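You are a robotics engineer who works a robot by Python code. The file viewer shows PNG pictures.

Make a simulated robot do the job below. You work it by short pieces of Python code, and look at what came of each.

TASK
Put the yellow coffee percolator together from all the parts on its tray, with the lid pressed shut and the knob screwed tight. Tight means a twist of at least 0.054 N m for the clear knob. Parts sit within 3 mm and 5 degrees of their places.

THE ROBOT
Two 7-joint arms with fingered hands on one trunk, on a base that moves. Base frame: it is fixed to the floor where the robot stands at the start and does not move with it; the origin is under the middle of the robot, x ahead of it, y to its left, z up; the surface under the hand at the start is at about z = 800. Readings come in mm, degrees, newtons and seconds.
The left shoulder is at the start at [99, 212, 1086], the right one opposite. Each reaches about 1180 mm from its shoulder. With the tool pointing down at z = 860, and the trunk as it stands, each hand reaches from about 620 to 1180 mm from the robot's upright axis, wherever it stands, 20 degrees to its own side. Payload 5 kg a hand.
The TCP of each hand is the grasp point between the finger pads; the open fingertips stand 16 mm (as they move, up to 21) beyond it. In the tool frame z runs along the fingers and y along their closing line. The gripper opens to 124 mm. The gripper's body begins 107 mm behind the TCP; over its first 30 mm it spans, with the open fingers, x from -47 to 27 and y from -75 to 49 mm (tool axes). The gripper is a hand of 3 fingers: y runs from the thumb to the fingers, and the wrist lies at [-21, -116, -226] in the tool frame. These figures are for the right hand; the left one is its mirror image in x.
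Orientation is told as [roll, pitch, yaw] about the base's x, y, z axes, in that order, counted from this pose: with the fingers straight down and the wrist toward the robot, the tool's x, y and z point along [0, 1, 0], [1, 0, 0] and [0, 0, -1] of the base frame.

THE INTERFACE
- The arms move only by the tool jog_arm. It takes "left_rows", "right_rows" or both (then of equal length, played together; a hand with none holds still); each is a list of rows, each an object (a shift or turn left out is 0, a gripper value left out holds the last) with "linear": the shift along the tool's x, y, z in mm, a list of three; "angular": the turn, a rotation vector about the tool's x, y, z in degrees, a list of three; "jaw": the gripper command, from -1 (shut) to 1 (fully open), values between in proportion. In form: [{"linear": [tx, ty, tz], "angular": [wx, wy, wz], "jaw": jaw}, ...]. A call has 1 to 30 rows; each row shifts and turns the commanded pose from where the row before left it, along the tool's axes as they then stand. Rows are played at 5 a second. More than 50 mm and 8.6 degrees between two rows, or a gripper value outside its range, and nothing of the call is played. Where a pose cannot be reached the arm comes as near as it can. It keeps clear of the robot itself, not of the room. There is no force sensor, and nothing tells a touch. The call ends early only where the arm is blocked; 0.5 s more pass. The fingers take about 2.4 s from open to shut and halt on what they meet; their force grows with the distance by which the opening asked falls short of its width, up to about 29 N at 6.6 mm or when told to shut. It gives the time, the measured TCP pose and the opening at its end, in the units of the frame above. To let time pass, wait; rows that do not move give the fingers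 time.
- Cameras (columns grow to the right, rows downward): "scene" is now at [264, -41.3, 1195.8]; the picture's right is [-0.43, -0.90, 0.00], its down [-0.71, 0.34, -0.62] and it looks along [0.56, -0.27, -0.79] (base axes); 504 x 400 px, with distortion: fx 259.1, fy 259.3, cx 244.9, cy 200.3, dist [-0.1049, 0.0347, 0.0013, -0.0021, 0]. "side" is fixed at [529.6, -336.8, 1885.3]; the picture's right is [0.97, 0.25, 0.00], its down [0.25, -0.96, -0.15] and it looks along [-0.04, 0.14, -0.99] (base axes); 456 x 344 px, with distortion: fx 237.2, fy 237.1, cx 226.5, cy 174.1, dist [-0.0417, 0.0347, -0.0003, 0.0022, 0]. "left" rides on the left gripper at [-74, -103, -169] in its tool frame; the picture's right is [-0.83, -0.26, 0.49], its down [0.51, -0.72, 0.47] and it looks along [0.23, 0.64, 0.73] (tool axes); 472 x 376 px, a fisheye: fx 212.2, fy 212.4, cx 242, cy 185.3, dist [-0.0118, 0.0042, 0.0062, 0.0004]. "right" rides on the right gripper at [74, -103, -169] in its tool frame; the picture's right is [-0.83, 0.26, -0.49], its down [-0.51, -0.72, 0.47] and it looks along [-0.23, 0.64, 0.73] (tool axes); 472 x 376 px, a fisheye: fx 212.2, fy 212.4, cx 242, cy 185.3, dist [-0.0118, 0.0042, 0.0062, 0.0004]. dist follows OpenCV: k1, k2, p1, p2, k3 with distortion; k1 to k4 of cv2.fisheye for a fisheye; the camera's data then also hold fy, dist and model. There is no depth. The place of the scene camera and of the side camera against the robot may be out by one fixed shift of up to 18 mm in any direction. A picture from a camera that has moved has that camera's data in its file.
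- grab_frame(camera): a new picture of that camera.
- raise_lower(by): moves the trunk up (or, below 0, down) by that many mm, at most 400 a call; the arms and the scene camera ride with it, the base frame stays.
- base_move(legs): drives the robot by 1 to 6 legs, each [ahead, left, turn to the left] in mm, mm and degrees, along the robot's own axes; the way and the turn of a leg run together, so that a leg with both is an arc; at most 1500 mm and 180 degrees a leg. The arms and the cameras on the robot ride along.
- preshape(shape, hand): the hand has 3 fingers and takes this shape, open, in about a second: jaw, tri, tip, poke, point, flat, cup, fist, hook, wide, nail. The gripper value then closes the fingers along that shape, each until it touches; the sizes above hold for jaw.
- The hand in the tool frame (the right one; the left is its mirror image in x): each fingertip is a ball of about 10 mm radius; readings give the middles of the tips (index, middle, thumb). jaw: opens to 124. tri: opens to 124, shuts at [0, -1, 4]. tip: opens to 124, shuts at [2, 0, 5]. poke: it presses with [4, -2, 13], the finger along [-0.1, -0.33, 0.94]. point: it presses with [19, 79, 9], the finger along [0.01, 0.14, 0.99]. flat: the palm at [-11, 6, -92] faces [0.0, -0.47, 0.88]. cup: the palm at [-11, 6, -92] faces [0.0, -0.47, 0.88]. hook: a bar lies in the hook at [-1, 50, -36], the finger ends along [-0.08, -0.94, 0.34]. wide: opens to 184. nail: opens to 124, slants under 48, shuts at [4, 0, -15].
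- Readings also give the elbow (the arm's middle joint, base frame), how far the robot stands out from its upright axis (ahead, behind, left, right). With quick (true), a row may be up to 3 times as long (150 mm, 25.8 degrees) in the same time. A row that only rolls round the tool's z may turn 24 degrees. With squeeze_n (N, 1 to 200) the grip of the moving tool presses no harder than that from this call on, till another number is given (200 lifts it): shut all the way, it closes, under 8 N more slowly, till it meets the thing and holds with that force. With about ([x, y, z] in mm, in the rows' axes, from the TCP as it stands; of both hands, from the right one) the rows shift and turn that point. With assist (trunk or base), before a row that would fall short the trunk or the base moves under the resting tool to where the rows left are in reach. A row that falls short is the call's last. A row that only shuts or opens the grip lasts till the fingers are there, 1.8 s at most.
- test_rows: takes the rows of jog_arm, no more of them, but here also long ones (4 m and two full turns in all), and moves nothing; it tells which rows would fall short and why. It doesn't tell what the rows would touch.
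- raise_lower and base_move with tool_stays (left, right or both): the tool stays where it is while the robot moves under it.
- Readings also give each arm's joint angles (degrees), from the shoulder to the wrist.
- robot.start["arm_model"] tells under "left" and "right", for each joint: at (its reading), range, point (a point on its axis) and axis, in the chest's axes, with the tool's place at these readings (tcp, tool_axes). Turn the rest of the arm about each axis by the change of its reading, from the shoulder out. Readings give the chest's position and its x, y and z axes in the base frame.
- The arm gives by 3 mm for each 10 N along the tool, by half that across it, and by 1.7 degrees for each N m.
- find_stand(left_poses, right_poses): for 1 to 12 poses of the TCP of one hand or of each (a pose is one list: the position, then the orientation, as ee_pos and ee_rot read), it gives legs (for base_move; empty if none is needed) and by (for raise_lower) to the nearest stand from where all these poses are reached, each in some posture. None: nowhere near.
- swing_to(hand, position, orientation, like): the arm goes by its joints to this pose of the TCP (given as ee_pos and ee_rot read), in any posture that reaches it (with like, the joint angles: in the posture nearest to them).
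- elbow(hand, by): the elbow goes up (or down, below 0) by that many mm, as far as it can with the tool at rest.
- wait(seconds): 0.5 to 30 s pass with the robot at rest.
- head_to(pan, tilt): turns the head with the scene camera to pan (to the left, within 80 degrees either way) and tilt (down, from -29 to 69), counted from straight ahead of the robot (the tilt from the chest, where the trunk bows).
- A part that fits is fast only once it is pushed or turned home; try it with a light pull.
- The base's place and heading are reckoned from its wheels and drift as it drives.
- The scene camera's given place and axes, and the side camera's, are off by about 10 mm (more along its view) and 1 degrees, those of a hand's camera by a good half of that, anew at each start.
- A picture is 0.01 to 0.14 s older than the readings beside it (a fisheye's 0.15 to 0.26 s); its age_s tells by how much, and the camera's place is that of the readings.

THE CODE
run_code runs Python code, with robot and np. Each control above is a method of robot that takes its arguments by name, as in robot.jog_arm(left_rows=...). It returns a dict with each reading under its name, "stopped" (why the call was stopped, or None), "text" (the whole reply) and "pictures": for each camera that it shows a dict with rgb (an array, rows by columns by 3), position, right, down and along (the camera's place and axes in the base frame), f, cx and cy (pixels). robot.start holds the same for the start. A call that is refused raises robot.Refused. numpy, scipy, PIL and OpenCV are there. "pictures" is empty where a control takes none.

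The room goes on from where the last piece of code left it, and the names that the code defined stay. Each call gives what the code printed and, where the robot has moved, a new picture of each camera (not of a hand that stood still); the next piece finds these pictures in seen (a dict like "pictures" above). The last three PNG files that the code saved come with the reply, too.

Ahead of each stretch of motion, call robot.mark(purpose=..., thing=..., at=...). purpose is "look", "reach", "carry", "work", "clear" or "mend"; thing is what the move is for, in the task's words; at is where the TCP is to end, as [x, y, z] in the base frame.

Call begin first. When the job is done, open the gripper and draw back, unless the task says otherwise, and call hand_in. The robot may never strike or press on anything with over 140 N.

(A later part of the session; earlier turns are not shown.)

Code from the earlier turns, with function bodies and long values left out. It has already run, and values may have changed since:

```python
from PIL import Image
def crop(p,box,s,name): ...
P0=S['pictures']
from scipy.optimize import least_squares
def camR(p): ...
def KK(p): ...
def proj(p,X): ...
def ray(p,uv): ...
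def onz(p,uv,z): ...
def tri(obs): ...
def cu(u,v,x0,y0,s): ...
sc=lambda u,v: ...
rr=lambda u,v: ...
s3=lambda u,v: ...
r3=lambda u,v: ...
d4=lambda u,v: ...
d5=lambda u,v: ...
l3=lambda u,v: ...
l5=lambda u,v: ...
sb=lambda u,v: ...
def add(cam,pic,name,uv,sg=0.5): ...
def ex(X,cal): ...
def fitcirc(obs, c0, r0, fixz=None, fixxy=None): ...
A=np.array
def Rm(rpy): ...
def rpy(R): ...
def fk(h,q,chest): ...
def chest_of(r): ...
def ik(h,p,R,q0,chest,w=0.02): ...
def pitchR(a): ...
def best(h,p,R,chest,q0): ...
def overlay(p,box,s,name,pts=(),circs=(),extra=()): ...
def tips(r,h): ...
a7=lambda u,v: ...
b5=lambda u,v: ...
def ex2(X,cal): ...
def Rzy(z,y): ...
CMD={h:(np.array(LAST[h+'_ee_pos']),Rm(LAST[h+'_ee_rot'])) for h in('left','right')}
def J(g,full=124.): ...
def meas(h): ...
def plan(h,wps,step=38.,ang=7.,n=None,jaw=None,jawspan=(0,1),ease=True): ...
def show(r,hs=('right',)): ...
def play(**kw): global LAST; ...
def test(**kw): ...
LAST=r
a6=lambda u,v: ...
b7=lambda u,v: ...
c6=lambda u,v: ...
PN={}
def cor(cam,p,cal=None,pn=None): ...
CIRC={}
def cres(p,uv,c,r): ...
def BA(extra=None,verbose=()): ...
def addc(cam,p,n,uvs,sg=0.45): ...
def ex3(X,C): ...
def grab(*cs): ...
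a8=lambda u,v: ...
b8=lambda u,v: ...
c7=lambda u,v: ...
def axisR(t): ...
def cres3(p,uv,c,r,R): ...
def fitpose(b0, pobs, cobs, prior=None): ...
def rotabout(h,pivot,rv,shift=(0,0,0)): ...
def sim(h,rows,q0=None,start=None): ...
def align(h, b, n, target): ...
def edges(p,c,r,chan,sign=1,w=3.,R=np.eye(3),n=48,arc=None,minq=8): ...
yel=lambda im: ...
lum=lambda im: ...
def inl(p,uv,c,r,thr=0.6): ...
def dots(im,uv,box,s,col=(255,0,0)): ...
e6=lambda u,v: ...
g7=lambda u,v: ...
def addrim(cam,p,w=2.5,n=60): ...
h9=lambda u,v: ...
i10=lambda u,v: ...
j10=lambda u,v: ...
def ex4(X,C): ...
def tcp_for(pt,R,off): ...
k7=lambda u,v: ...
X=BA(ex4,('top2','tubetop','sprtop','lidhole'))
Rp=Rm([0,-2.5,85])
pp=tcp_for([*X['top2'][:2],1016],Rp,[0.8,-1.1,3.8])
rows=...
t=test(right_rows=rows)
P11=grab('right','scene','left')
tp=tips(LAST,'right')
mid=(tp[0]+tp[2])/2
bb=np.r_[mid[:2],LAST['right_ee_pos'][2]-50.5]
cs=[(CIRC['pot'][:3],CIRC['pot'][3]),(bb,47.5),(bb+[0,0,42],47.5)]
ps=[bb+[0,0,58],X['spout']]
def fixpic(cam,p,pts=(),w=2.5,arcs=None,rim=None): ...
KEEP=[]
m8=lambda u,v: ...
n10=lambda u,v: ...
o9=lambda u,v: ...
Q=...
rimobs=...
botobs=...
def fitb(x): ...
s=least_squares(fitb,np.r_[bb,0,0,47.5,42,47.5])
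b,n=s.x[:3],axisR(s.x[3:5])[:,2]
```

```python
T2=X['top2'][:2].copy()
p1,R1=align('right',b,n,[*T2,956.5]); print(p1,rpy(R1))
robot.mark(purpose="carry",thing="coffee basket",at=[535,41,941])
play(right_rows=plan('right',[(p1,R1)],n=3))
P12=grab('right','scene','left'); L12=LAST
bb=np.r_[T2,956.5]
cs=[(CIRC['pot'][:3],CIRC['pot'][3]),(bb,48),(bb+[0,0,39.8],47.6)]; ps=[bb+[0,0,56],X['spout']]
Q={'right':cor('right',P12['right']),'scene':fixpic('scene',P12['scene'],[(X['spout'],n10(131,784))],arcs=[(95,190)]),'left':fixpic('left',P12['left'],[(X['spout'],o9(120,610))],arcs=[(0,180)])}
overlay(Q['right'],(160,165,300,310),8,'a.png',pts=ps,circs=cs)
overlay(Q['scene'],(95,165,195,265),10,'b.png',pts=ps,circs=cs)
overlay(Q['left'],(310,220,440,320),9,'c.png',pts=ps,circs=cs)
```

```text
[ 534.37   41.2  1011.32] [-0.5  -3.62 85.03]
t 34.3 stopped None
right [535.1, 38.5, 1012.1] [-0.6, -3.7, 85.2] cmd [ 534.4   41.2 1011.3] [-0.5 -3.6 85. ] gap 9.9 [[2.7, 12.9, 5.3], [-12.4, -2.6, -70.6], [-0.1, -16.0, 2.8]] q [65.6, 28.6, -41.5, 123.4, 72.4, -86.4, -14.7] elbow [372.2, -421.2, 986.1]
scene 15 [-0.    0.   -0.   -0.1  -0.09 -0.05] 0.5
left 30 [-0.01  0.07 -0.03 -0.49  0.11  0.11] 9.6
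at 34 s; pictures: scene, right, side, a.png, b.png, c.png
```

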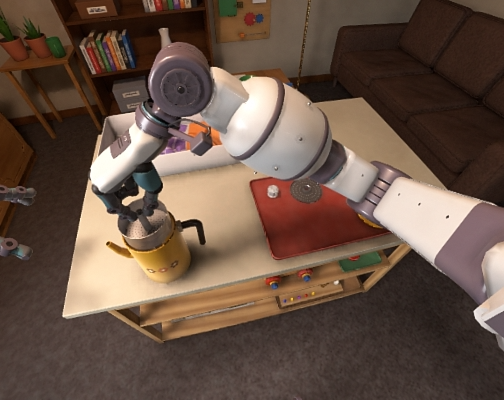

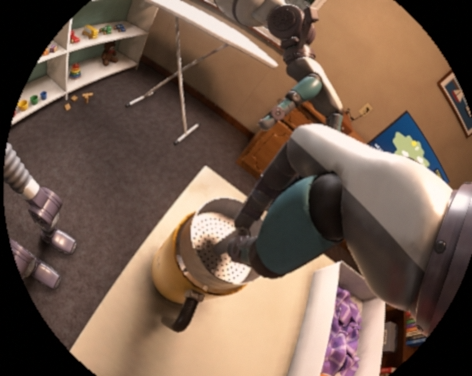

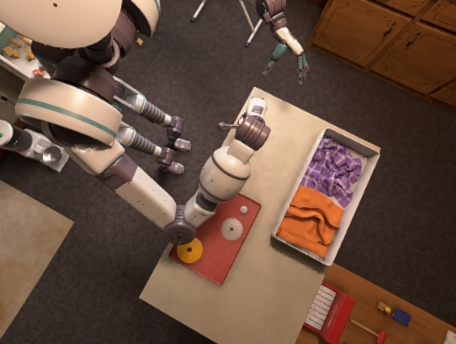

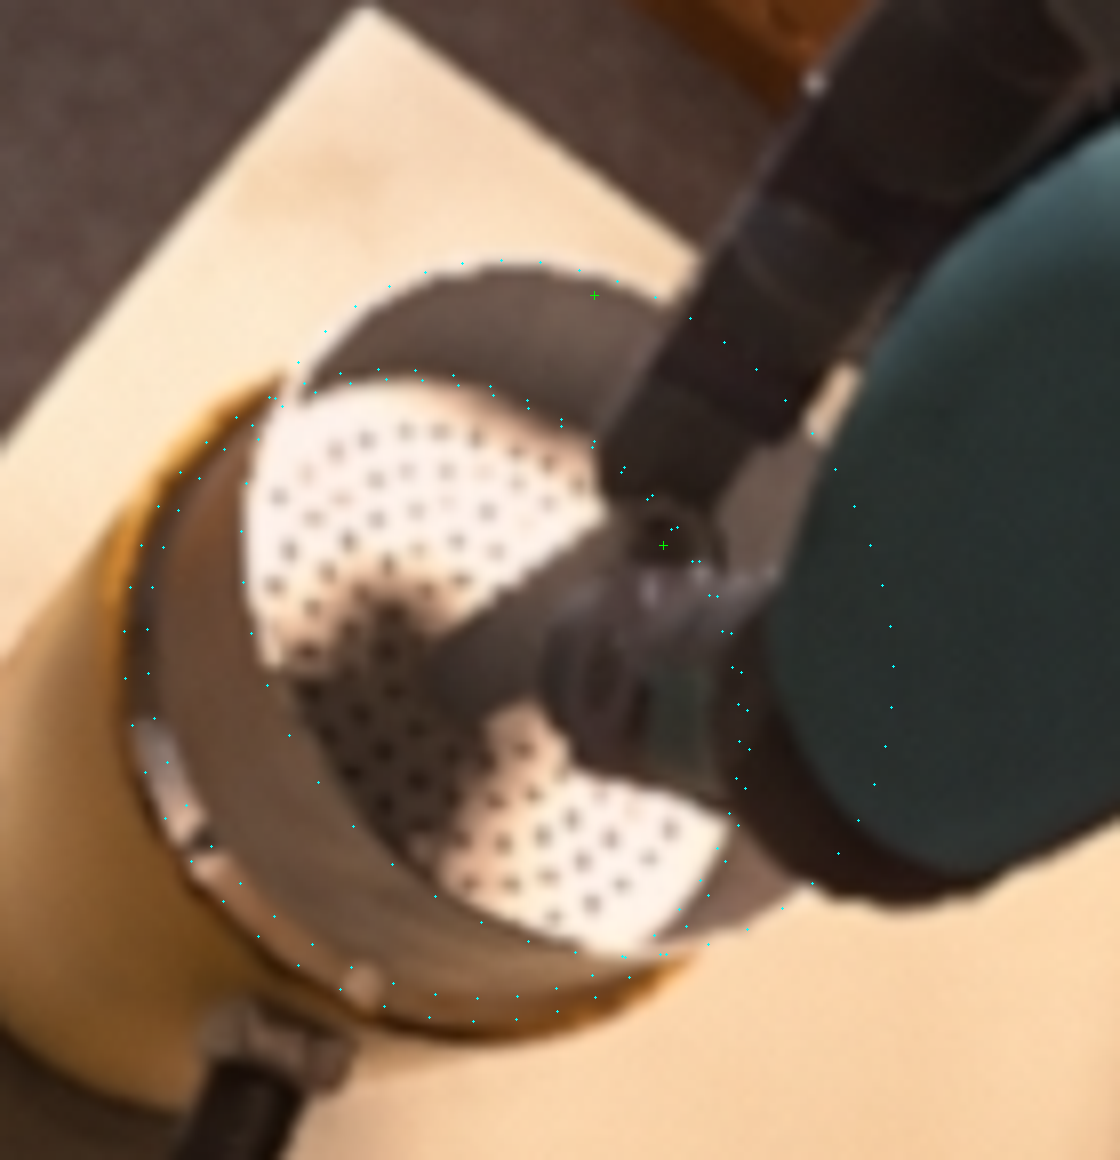

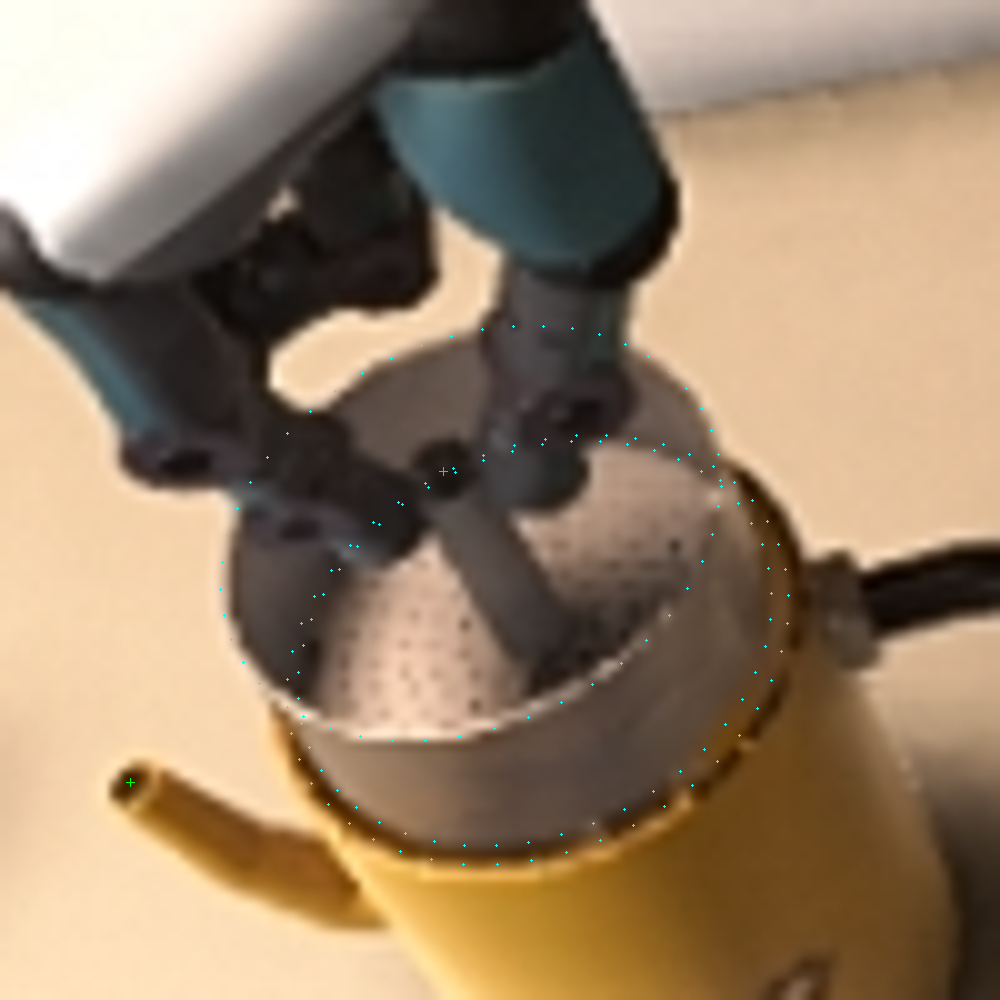

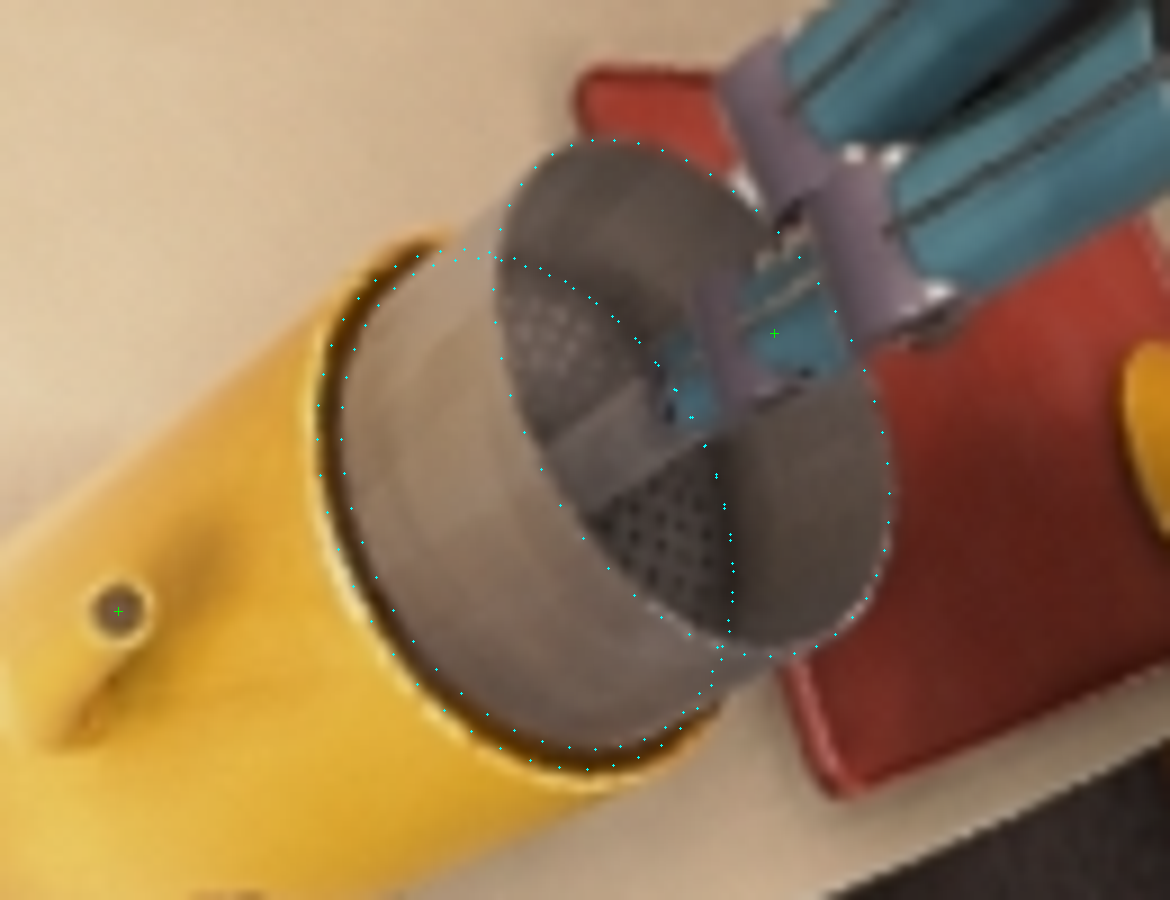

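```python
play(right_rows=plan('right',[(CMD['right'][0]+[0,0,-16],None)],n=4))
P13=grab('right')
Image.fromarray(np.hstack([overlay(cor('right',p),(170,180,290,300),5,None) for p in (P12['right'],P13['right'])])).save('a.png')
```

```text
t 35.4 stopped None
right [535.0, 41.9, 997.0] [-0.5, -3.7, 85.2] cmd [534.4  41.2 995.3] [-0.5 -3.6 85. ] gap 9.9 [[2.7, 12.9, 5.3], [-12.4, -2.6, -70.6], [-0.1, -16.0, 2.8]] q [64.3, 28.9, -42.1, 123.1, 71.4, -85.3, -15.6] elbow [364.7, -420.8, 980.0]
at 35 s; pictures: scene, right, side, a.png
```

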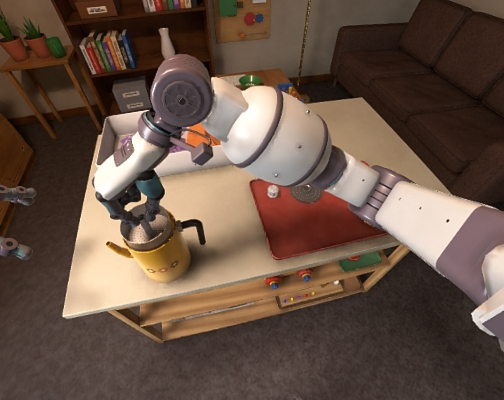

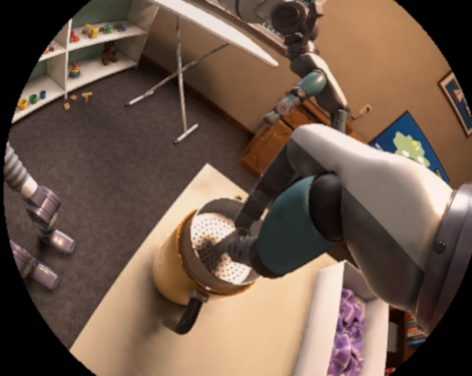

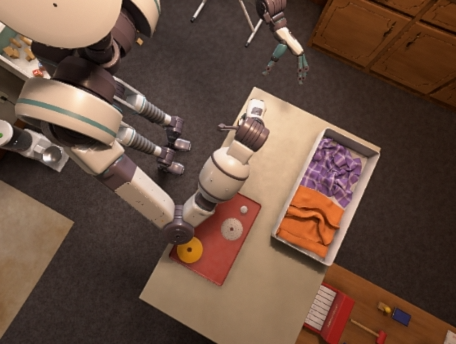

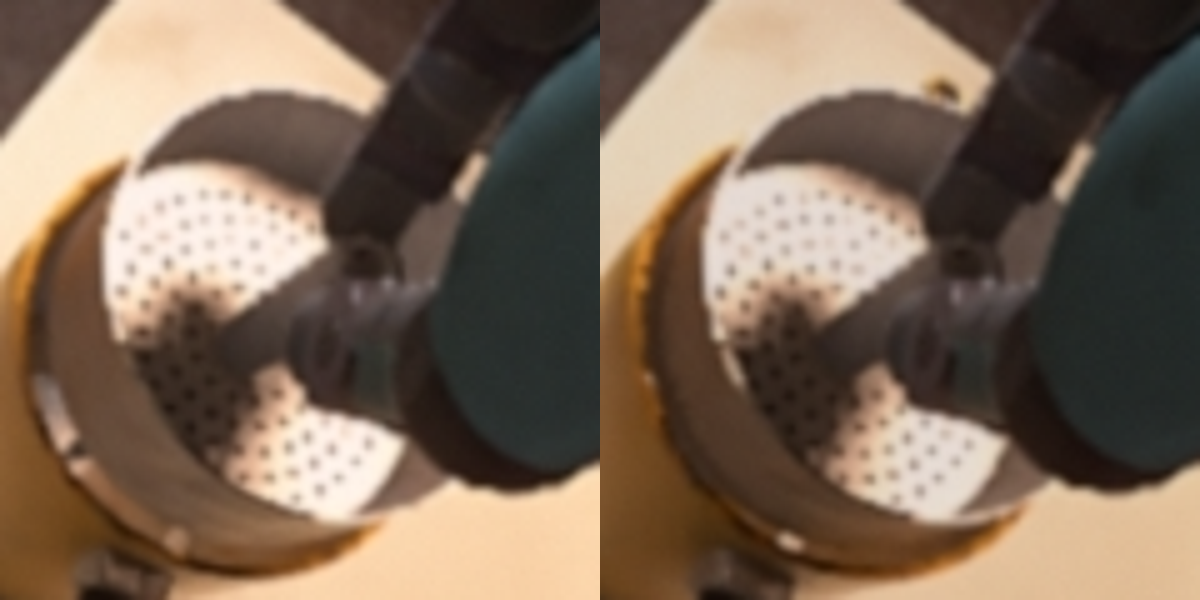

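```python
P13.update(grab('scene','left'))
bb=np.r_[T2,940.8]
cs=[(CIRC['pot'][:3],CIRC['pot'][3]),(bb+[0,0,39.8],47.6)]; ps=[bb+[0,0,56],X['spout']]
Q={'scene':fixpic('scene',P13['scene'],[(X['spout'],n10(131,784))],arcs=[(95,190)]),'left':fixpic('left',P13['left'],[(X['spout'],o9(120,610))],arcs=[(0,180)])}
overlay(Q['scene'],(95,175,195,265),9,'b.png',pts=ps,circs=cs)
overlay(Q['left'],(310,220,420,320),9,'c.png',pts=ps,circs=cs)
```

```text
scene 15 [-0.    0.   -0.   -0.04 -0.14 -0.01] 0.7
left 30 [-0.01  0.06 -0.01 -0.39  0.    0.08] 8.1
at 35 s; pictures: b.png, c.png
```

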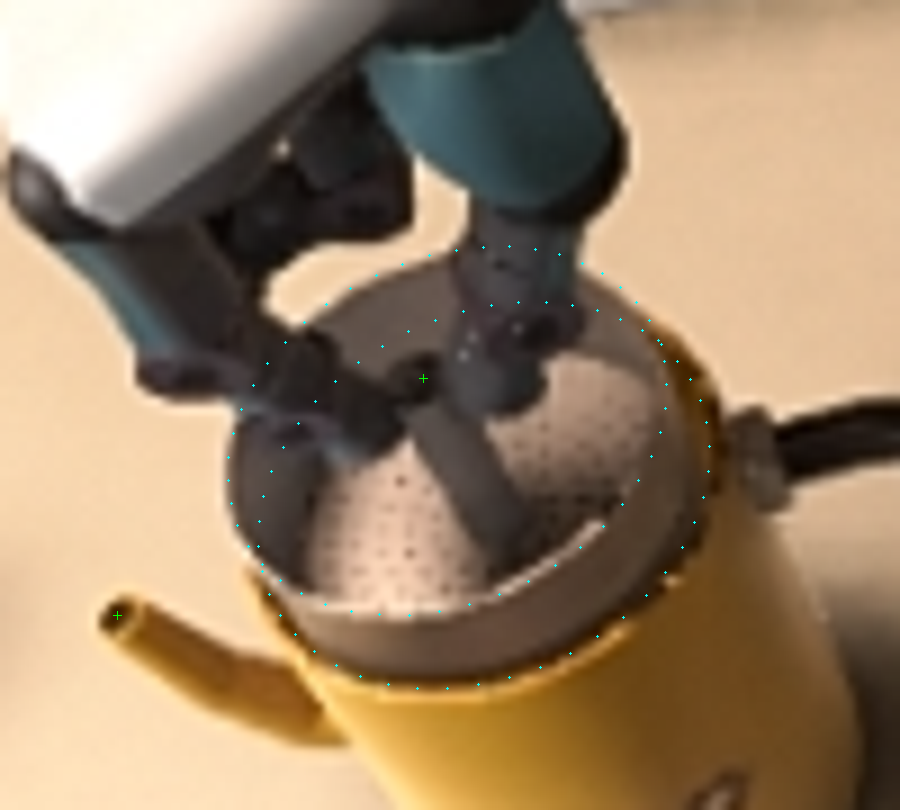

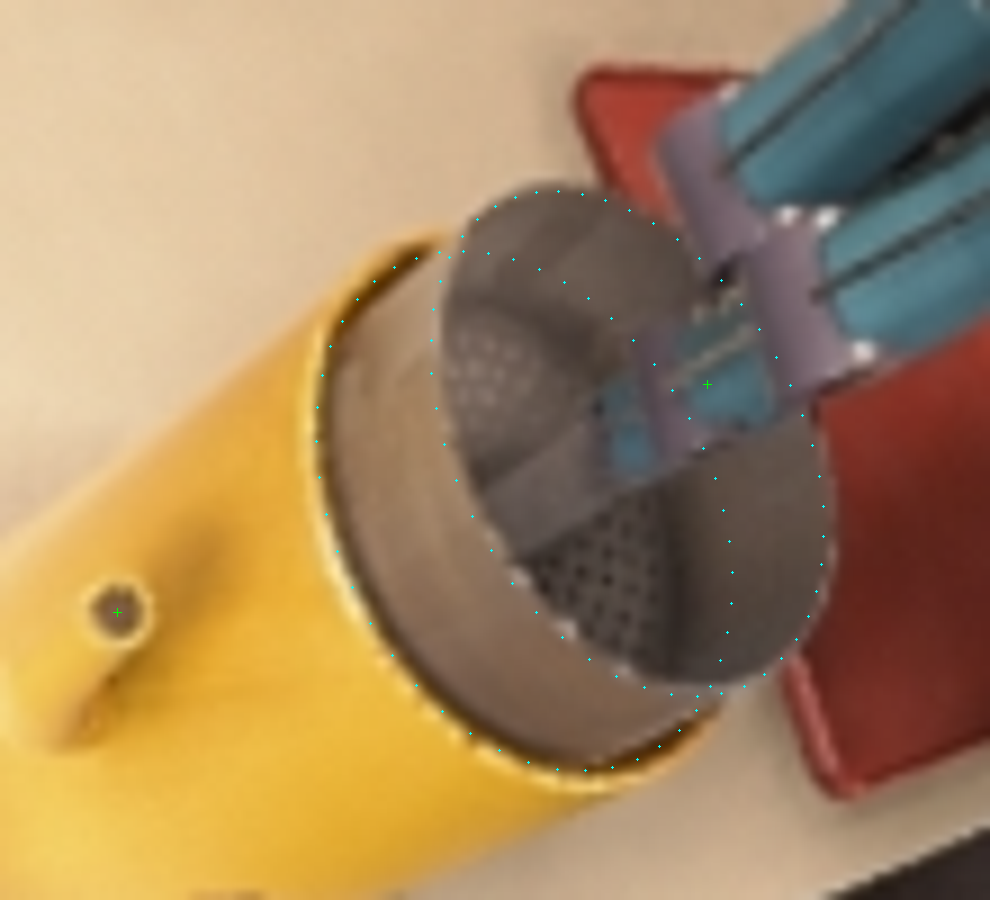

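```python
play(right_rows=plan('right',[(CMD['right'][0]+[0,0,-55],None)],n=7))
P14=grab('right','scene','left'); L14=LAST
bb=np.r_[T2,886.5]
cs=[(CIRC['pot'][:3],CIRC['pot'][3]),(bb+[0,0,39.8],47.6)]; ps=[bb+[0,0,56],X['top2']]
overlay(cor('right',P14['right']),(170,170,300,305),8,'a.png',pts=ps,circs=cs)
```

```text
t 37.1 stopped None
right [534.8, 38.9, 942.6] [-0.6, -3.8, 85.2] cmd [534.4  41.2 940.3] [-0.5 -3.6 85. ] gap 10.0 [[2.7, 12.9, 5.3], [-12.4, -2.6, -70.6], [-0.4, -15.7, 2.9]] q [60.0, 30.0, -43.9, 121.6, 68.2, -81.3, -19.6] elbow [339.6, -428.3, 959.6]
at 37 s; pictures: scene, right, side, a.png
```

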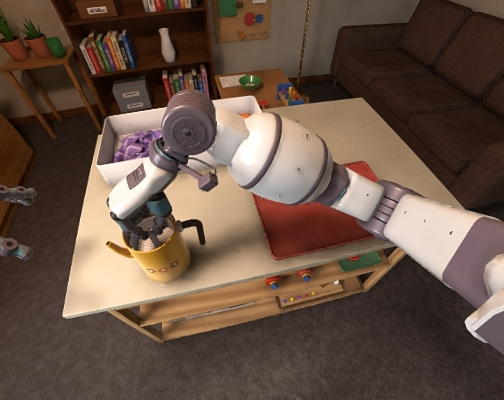

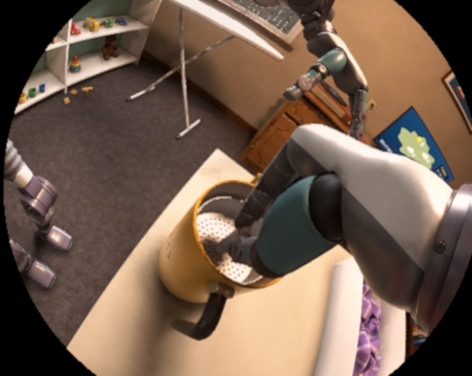

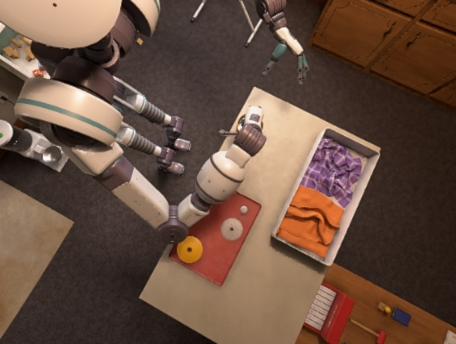

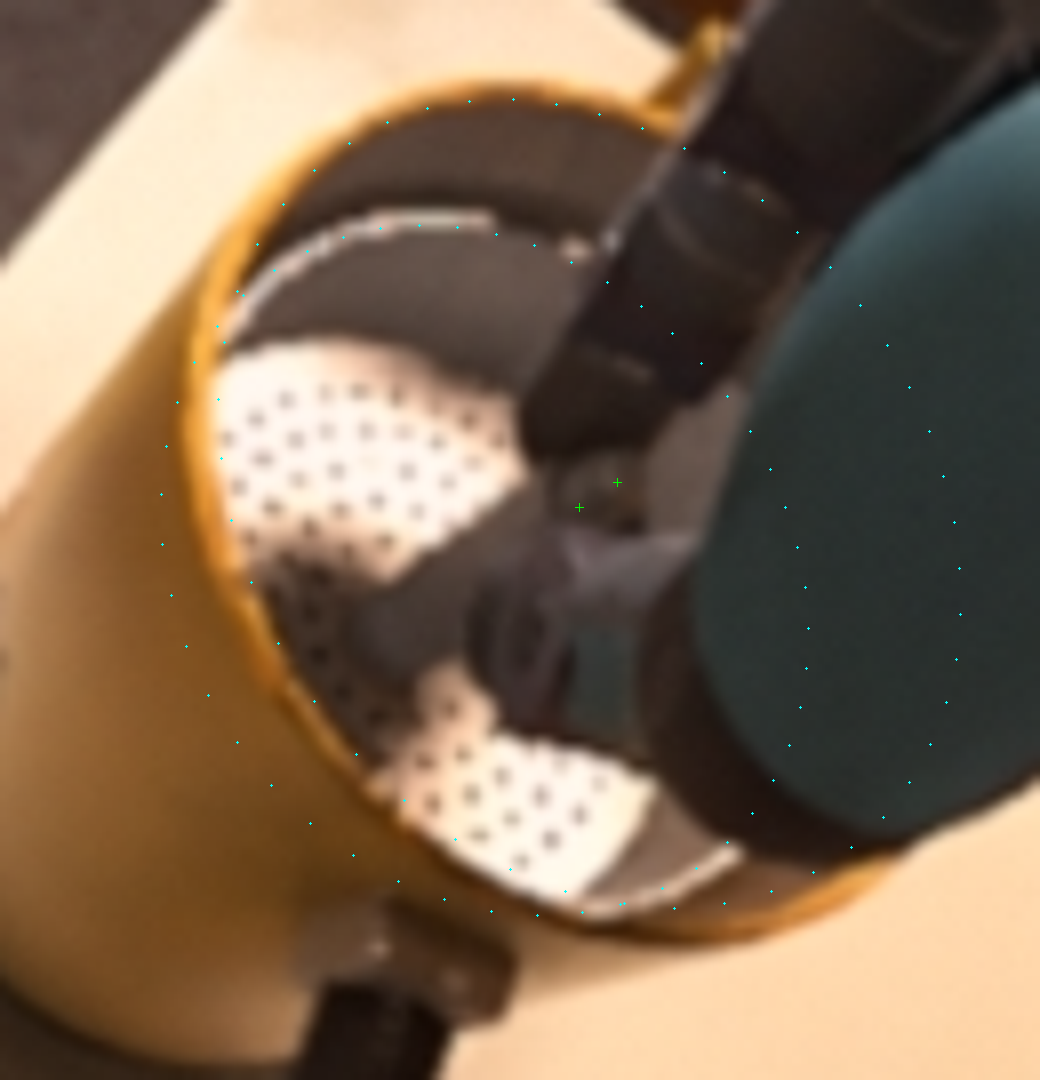

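```python
robot.mark(purpose="clear",thing="coffee basket",at=[532,15,1005])
play(right_rows=[{'jaw':J(13)},{'jaw':J(20)},{'jaw':J(28)},{'jaw':J(34)},{'jaw':J(34)}])
play(right_rows=plan('right',[([534.4,41,975],None),([532,15,1005],[0,-2.5,85])],step=25))
P15=grab('right','scene','left'); L15=LAST
Q={'right':fixpic('right',P15['right']),'scene':fixpic('scene',P15['scene'],[(X['spout'],n10(131,784))]),'left':fixpic('left',P15['left'],[(X['spout'],o9(120,610))])}
overlay(Q['right'],(160,165,290,295),9,'a.png',pts=ps,circs=cs)
overlay(Q['scene'],(100,190,190,270),10,'b.png',pts=ps,circs=cs)
overlay(Q['left'],(310,230,410,320),10,'c.png',pts=ps,circs=cs)
```

```text
t 39.7 stopped None
right [534.1, 39.7, 941.5] [-0.6, -3.7, 85.2] cmd [534.4  41.2 940.3] [-0.5 -3.6 85. ] gap 30.2 [[1.6, 25.4, 5.9], [-12.6, -3.5, -56.9], [1.1, -27.9, 3.6]] q [59.9, 30.0, -43.9, 121.6, 68.2, -81.2, -19.7] elbow [337.3, -430.8, 959.1]
t 41.4 stopped None
right [532.3, 13.7, 1005.7] [-0.2, -2.5, 85.0] cmd [ 532.   15. 1005.] [ 0.  -2.5 85. ] gap 30.2 [[1.6, 25.4, 5.9], [-12.6, -3.5, -56.9], [1.1, -27.9, 3.6]] q [64.4, 30.9, -40.1, 124.0, 73.9, -87.1, -15.9] elbow [360.1, -438.1, 988.6]
right 40 [ 0.02  0.12 -0.02 -0.78  0.07  0.42] 8.4
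scene 51 [-0.01  0.01 -0.    0.01 -0.15 -0.34] 6.0
left 56 [-0.    0.1  -0.05 -0.32  0.15  0.24] 8.6
at 41 s; pictures: scene, right, side, a.png, b.png, c.png
```

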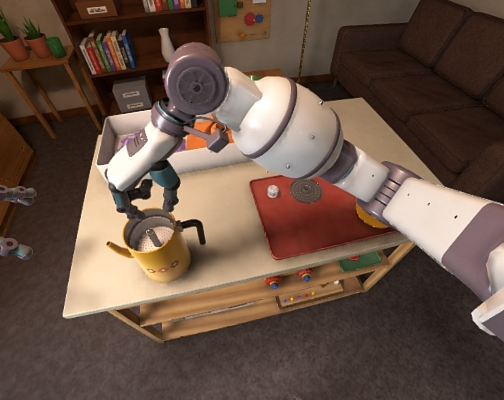

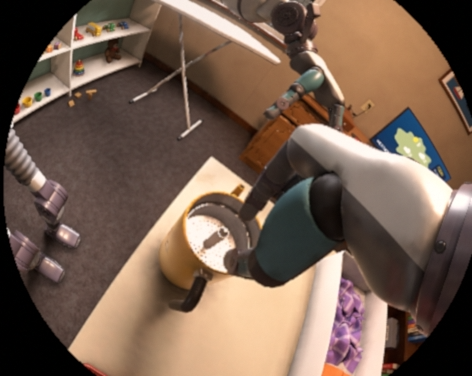

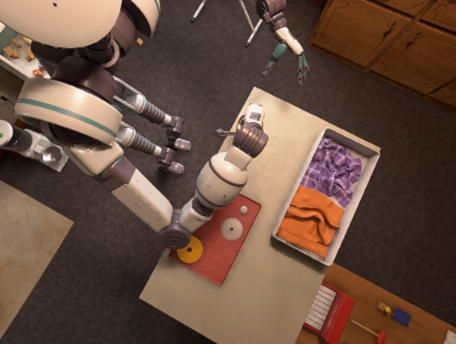

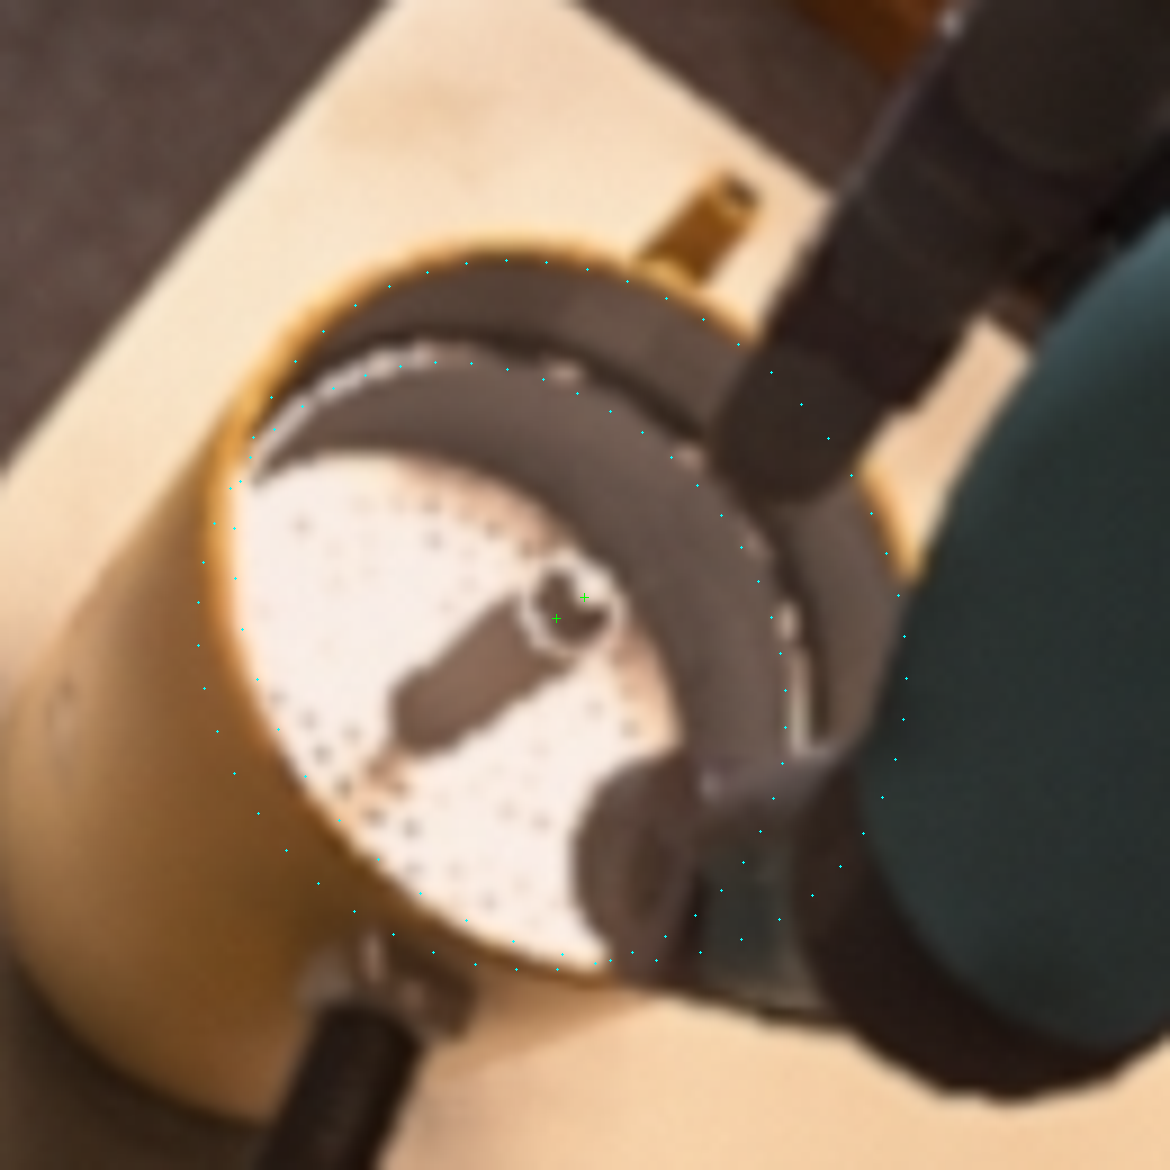

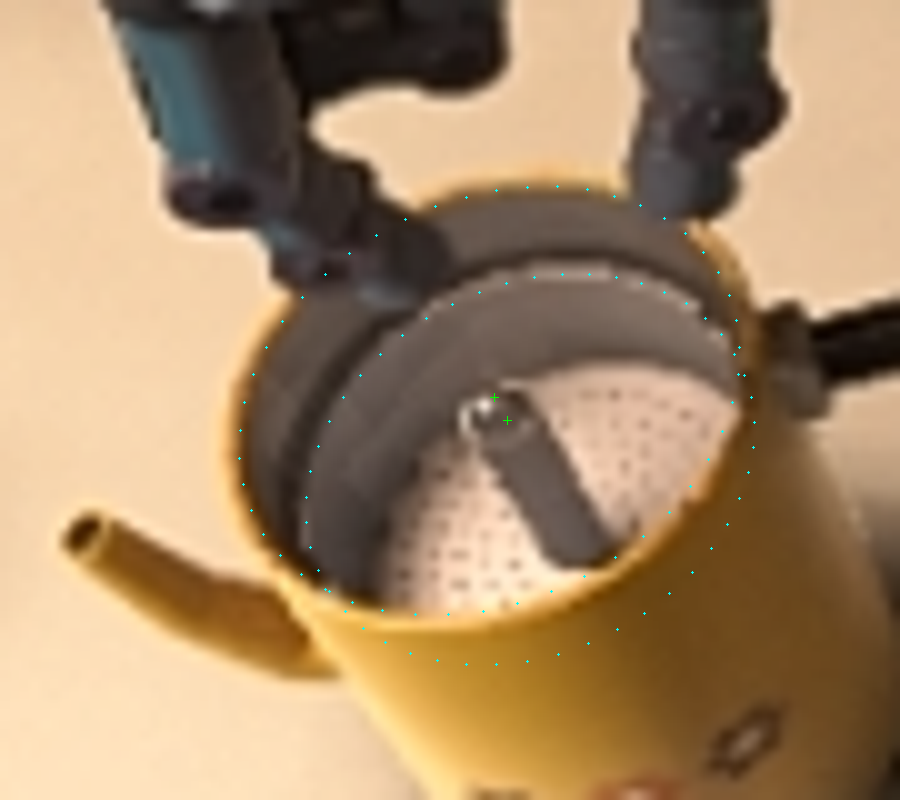

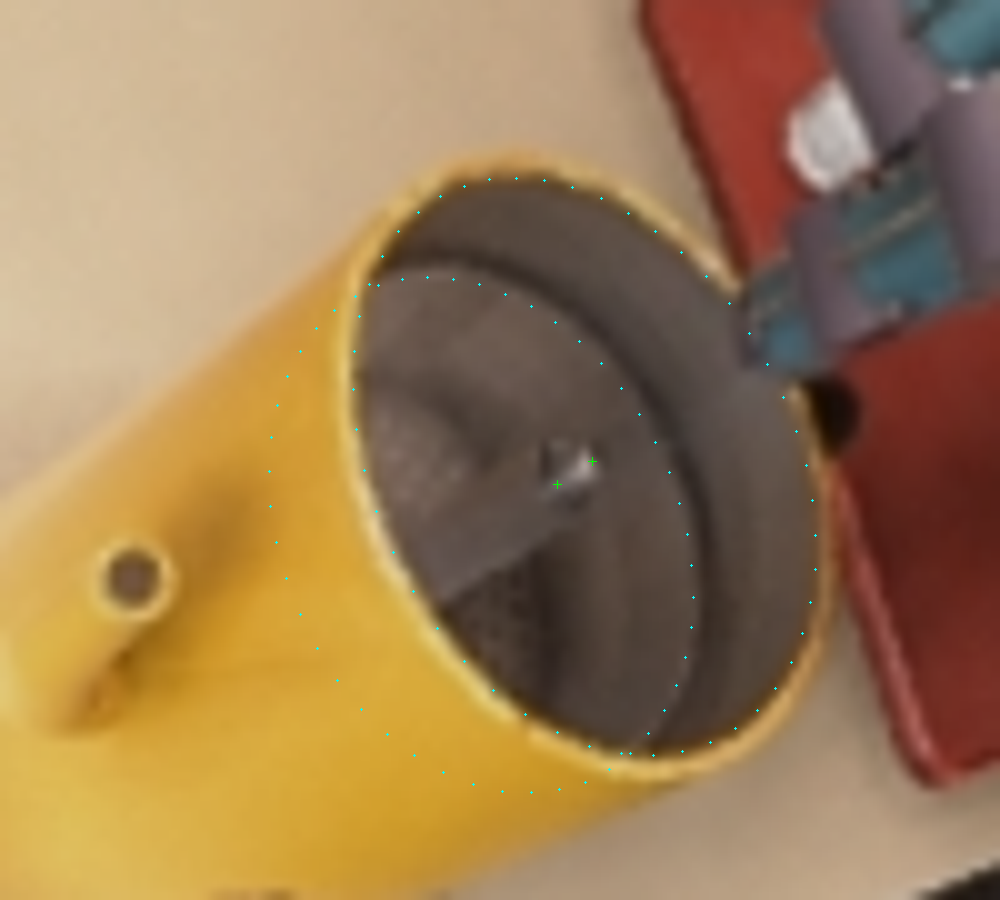

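```python
TT,res=tri([(Q['right'],h9(570,605)),(Q['scene'],i10(500,412)),(Q['left'],j10(567,473))]); print(TT,res)
Rg=Rm([0,-3,75]); pg=tcp_for([568.2,-398.6,818],Rg,[1.0,-1.2,4.3]); print(pg)
rows=plan('right',[([540,-140,1000],[0,-2.7,82]),([565,-360,905],Rg),(pg+[0,0,24],Rg)],step=36,jaw=J(42),jawspan=(0,0.5))
print(len(rows)); t=test(right_rows=rows)
if 'every row' in t:
    robot.mark(purpose="reach",thing="spreader plate",at=pg.round(1).tolist())
    play(right_rows=rows); print(tips(LAST,'right'))
    P16=grab('right','scene'); L16=LAST
    near=[X[k] for k in ('sprtop','lidhole','knobtop')]
    overlay(cor('right',P16['right']),(150,130,310,310),7,'a.png',pts=near+list(tips(LAST,'right')),circs=[(CIRC[k][:3],CIRC[k][3]) for k in ('spr','lid')])
```

```text
[533.26  38.74 945.9 ] [array([-0. ,  0.2]), array([-0.1, -0.1]), array([0. , 0.2])]
[ 569.42 -397.92  822.36]
15
every row is in reach
right fingertips at the last pose, as now bent (base frame): [[576.0, -373.0, 842.0], [581.0, -409.0, 904.0], [563.0, -426.0, 841.0]]
t 44.9 stopped None
right [569.0, -397.5, 848.2] [-0.1, -3.2, 75.2] cmd [ 569.4 -397.9  846.4] [ 0. -3. 75.] gap 39.9 [[1.2, 29.0, 5.1], [-12.6, -3.5, -56.9], [0.1, -30.9, 4.4]] q [30.6, 61.3, -11.7, 103.2, 96.6, -72.9, -62.3] elbow [124.1, -630.7, 1055.3]
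[[ 575.32 -368.93  844.72]
 [ 579.38 -407.14  904.84]
 [ 561.09 -427.07  842.08]]
at 45 s; pictures: scene, right, side, a.png
```

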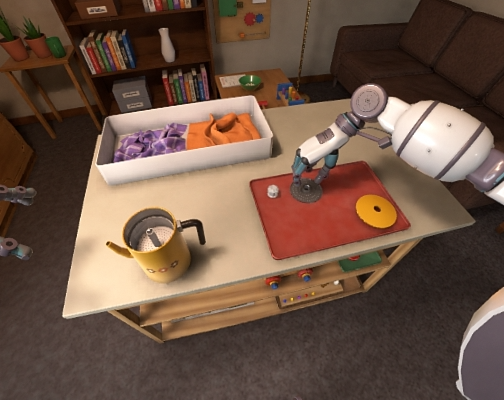

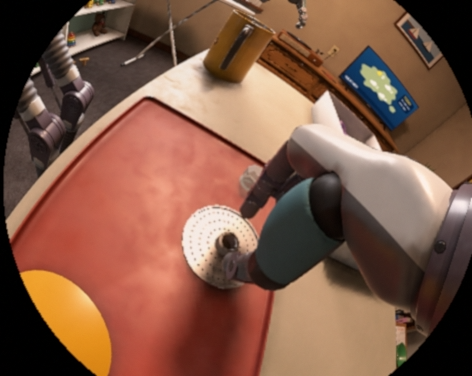

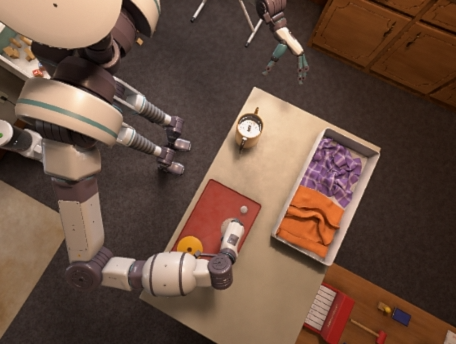

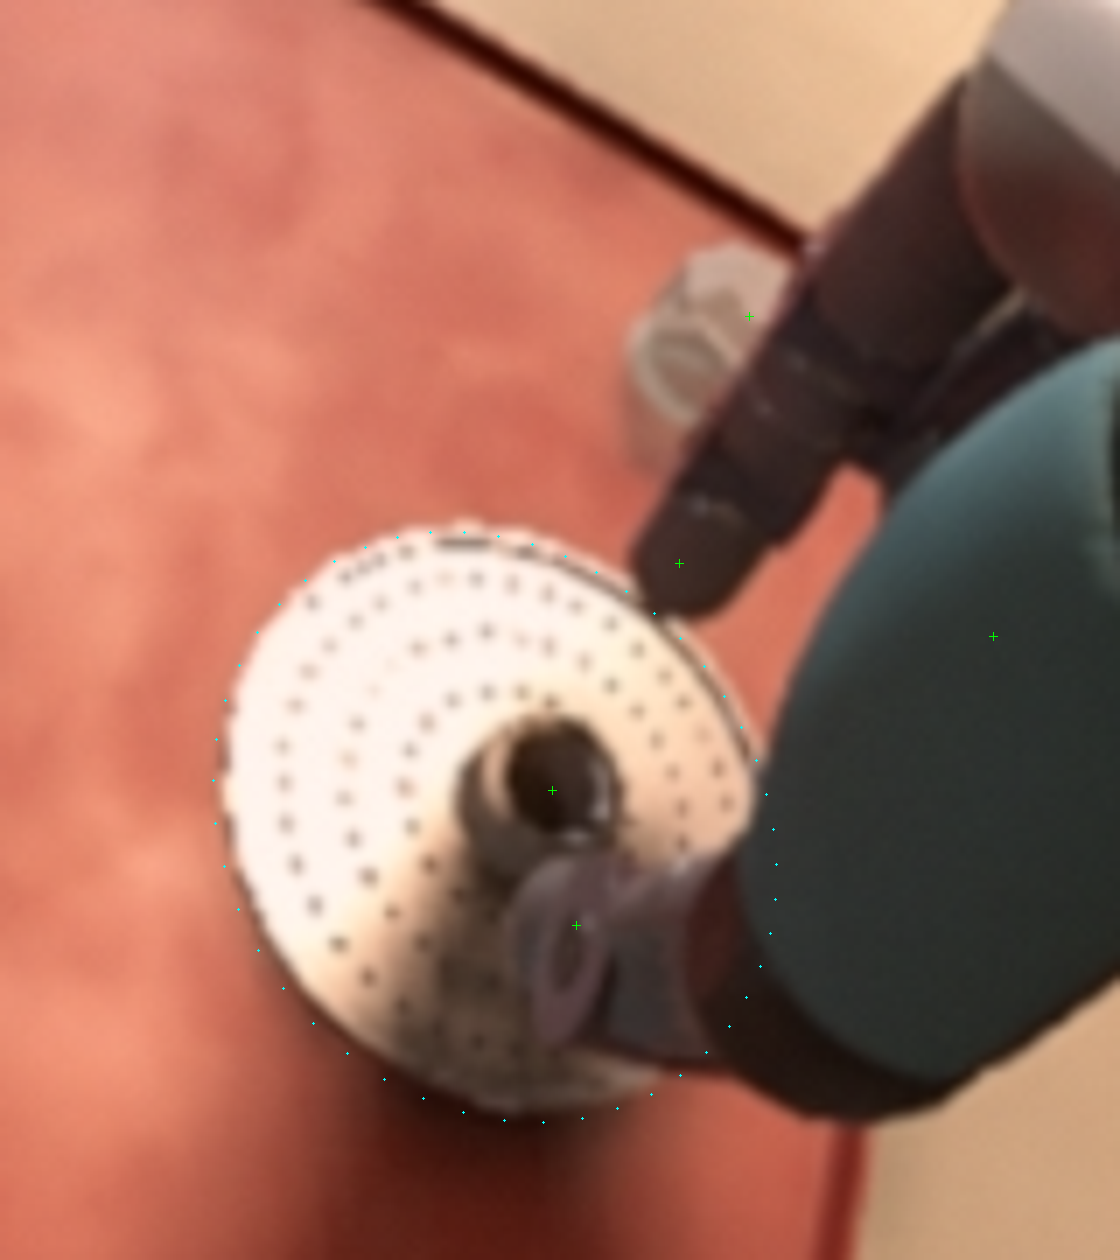

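```python
p7=lambda u,v:cu(u,v,150,130,7); q=cor('right',P16['right'])
rings={'edge':[(222,780),(240,670),(330,565),(465,522),(580,558),(690,640),(755,755),(235,880),(300,1000),(400,1075),(530,1112),(640,1085)],
'outer':[(476,578),(512,585),(548,594),(577,606),(612,623),(638,650),(666,675),(684,702),(717,768),(727,802),(283,747),(285,783),(287,823),(296,863),(316,906),(339,943),(369,976),(296,705),(310,670),(356,622),(381,602)],
'mid':[(487,631),(451,639),(418,648),(549,646),(585,662),(612,684),(638,711),(657,740),(673,772),(681,808),(357,722),(345,798),(353,838),(369,876),(392,911),(423,943)],
'inner':[(487,692),(521,692),(552,702),(452,700),(427,722),(410,751),(405,786),(412,826),(430,863)],
'hubbase':[(455,800),(465,760),(468,850),(500,880)],'hubtop':[(482,780),(500,735),(550,713),(600,735),(625,790),(610,840),(520,835)]}
for k,v in rings.items():
    uv=A([p7(*t) for t in v]); print(k,fitcirc([(q,uv)],[568,-398.6,807],30,fixz=807),fitcirc([(q,uv)],[568,-398.6,807],30,fixxy=[568.3,-398.6]))
overlay(cor('scene',P0['scene']),(305,125,370,170),16,'a.png',pts=[X['sprtop']],circs=[(CIRC['spr'][:3],50)])
overlay(cor('scene',P0['scene']),(275,128,315,165),20,'b.png',pts=[X['knobtop']])
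overlay(cor('scene',P0['scene']),(400,145,470,200),14,'c.png',pts=[X['lidhole']],circs=[(CIRC['lid'][:3],58)])
```

```text
edge (array([ 568.6, -397.2,  807. ]), np.float64(49.8), 0.41) (array([ 568.3, -398.6,  809. ]), np.float64(49.4), 0.61)
outer (array([ 569.1, -397.4,  807. ]), np.float64(40.1), 0.2) (array([ 568.3, -398.6,  809.2]), np.float64(39.9), 0.23)
mid (array([ 569.2, -397.2,  807. ]), np.float64(30.2), 0.14) (array([ 568.3, -398.6,  809.5]), np.float64(30.0), 0.22)
inner (array([ 568.4, -397. ,  807. ]), np.float64(19.7), 0.14) (array([ 568.3, -398.6,  809.3]), np.float64(20.3), 0.27)
hubbase (array([ 570.8, -398. ,  807. ]), np.float64(13.7), 0.11) (array([ 568.3, -398.6,  807.6]), np.float64(11.9), 0.4)
hubtop (array([ 575.2, -392.2,  807. ]), np.float64(12.7), 0.37) (array([ 568.3, -398.6,  821. ]), np.float64(11.9), 0.42)
at 45 s; pictures: a.png, b.png, c.png
```

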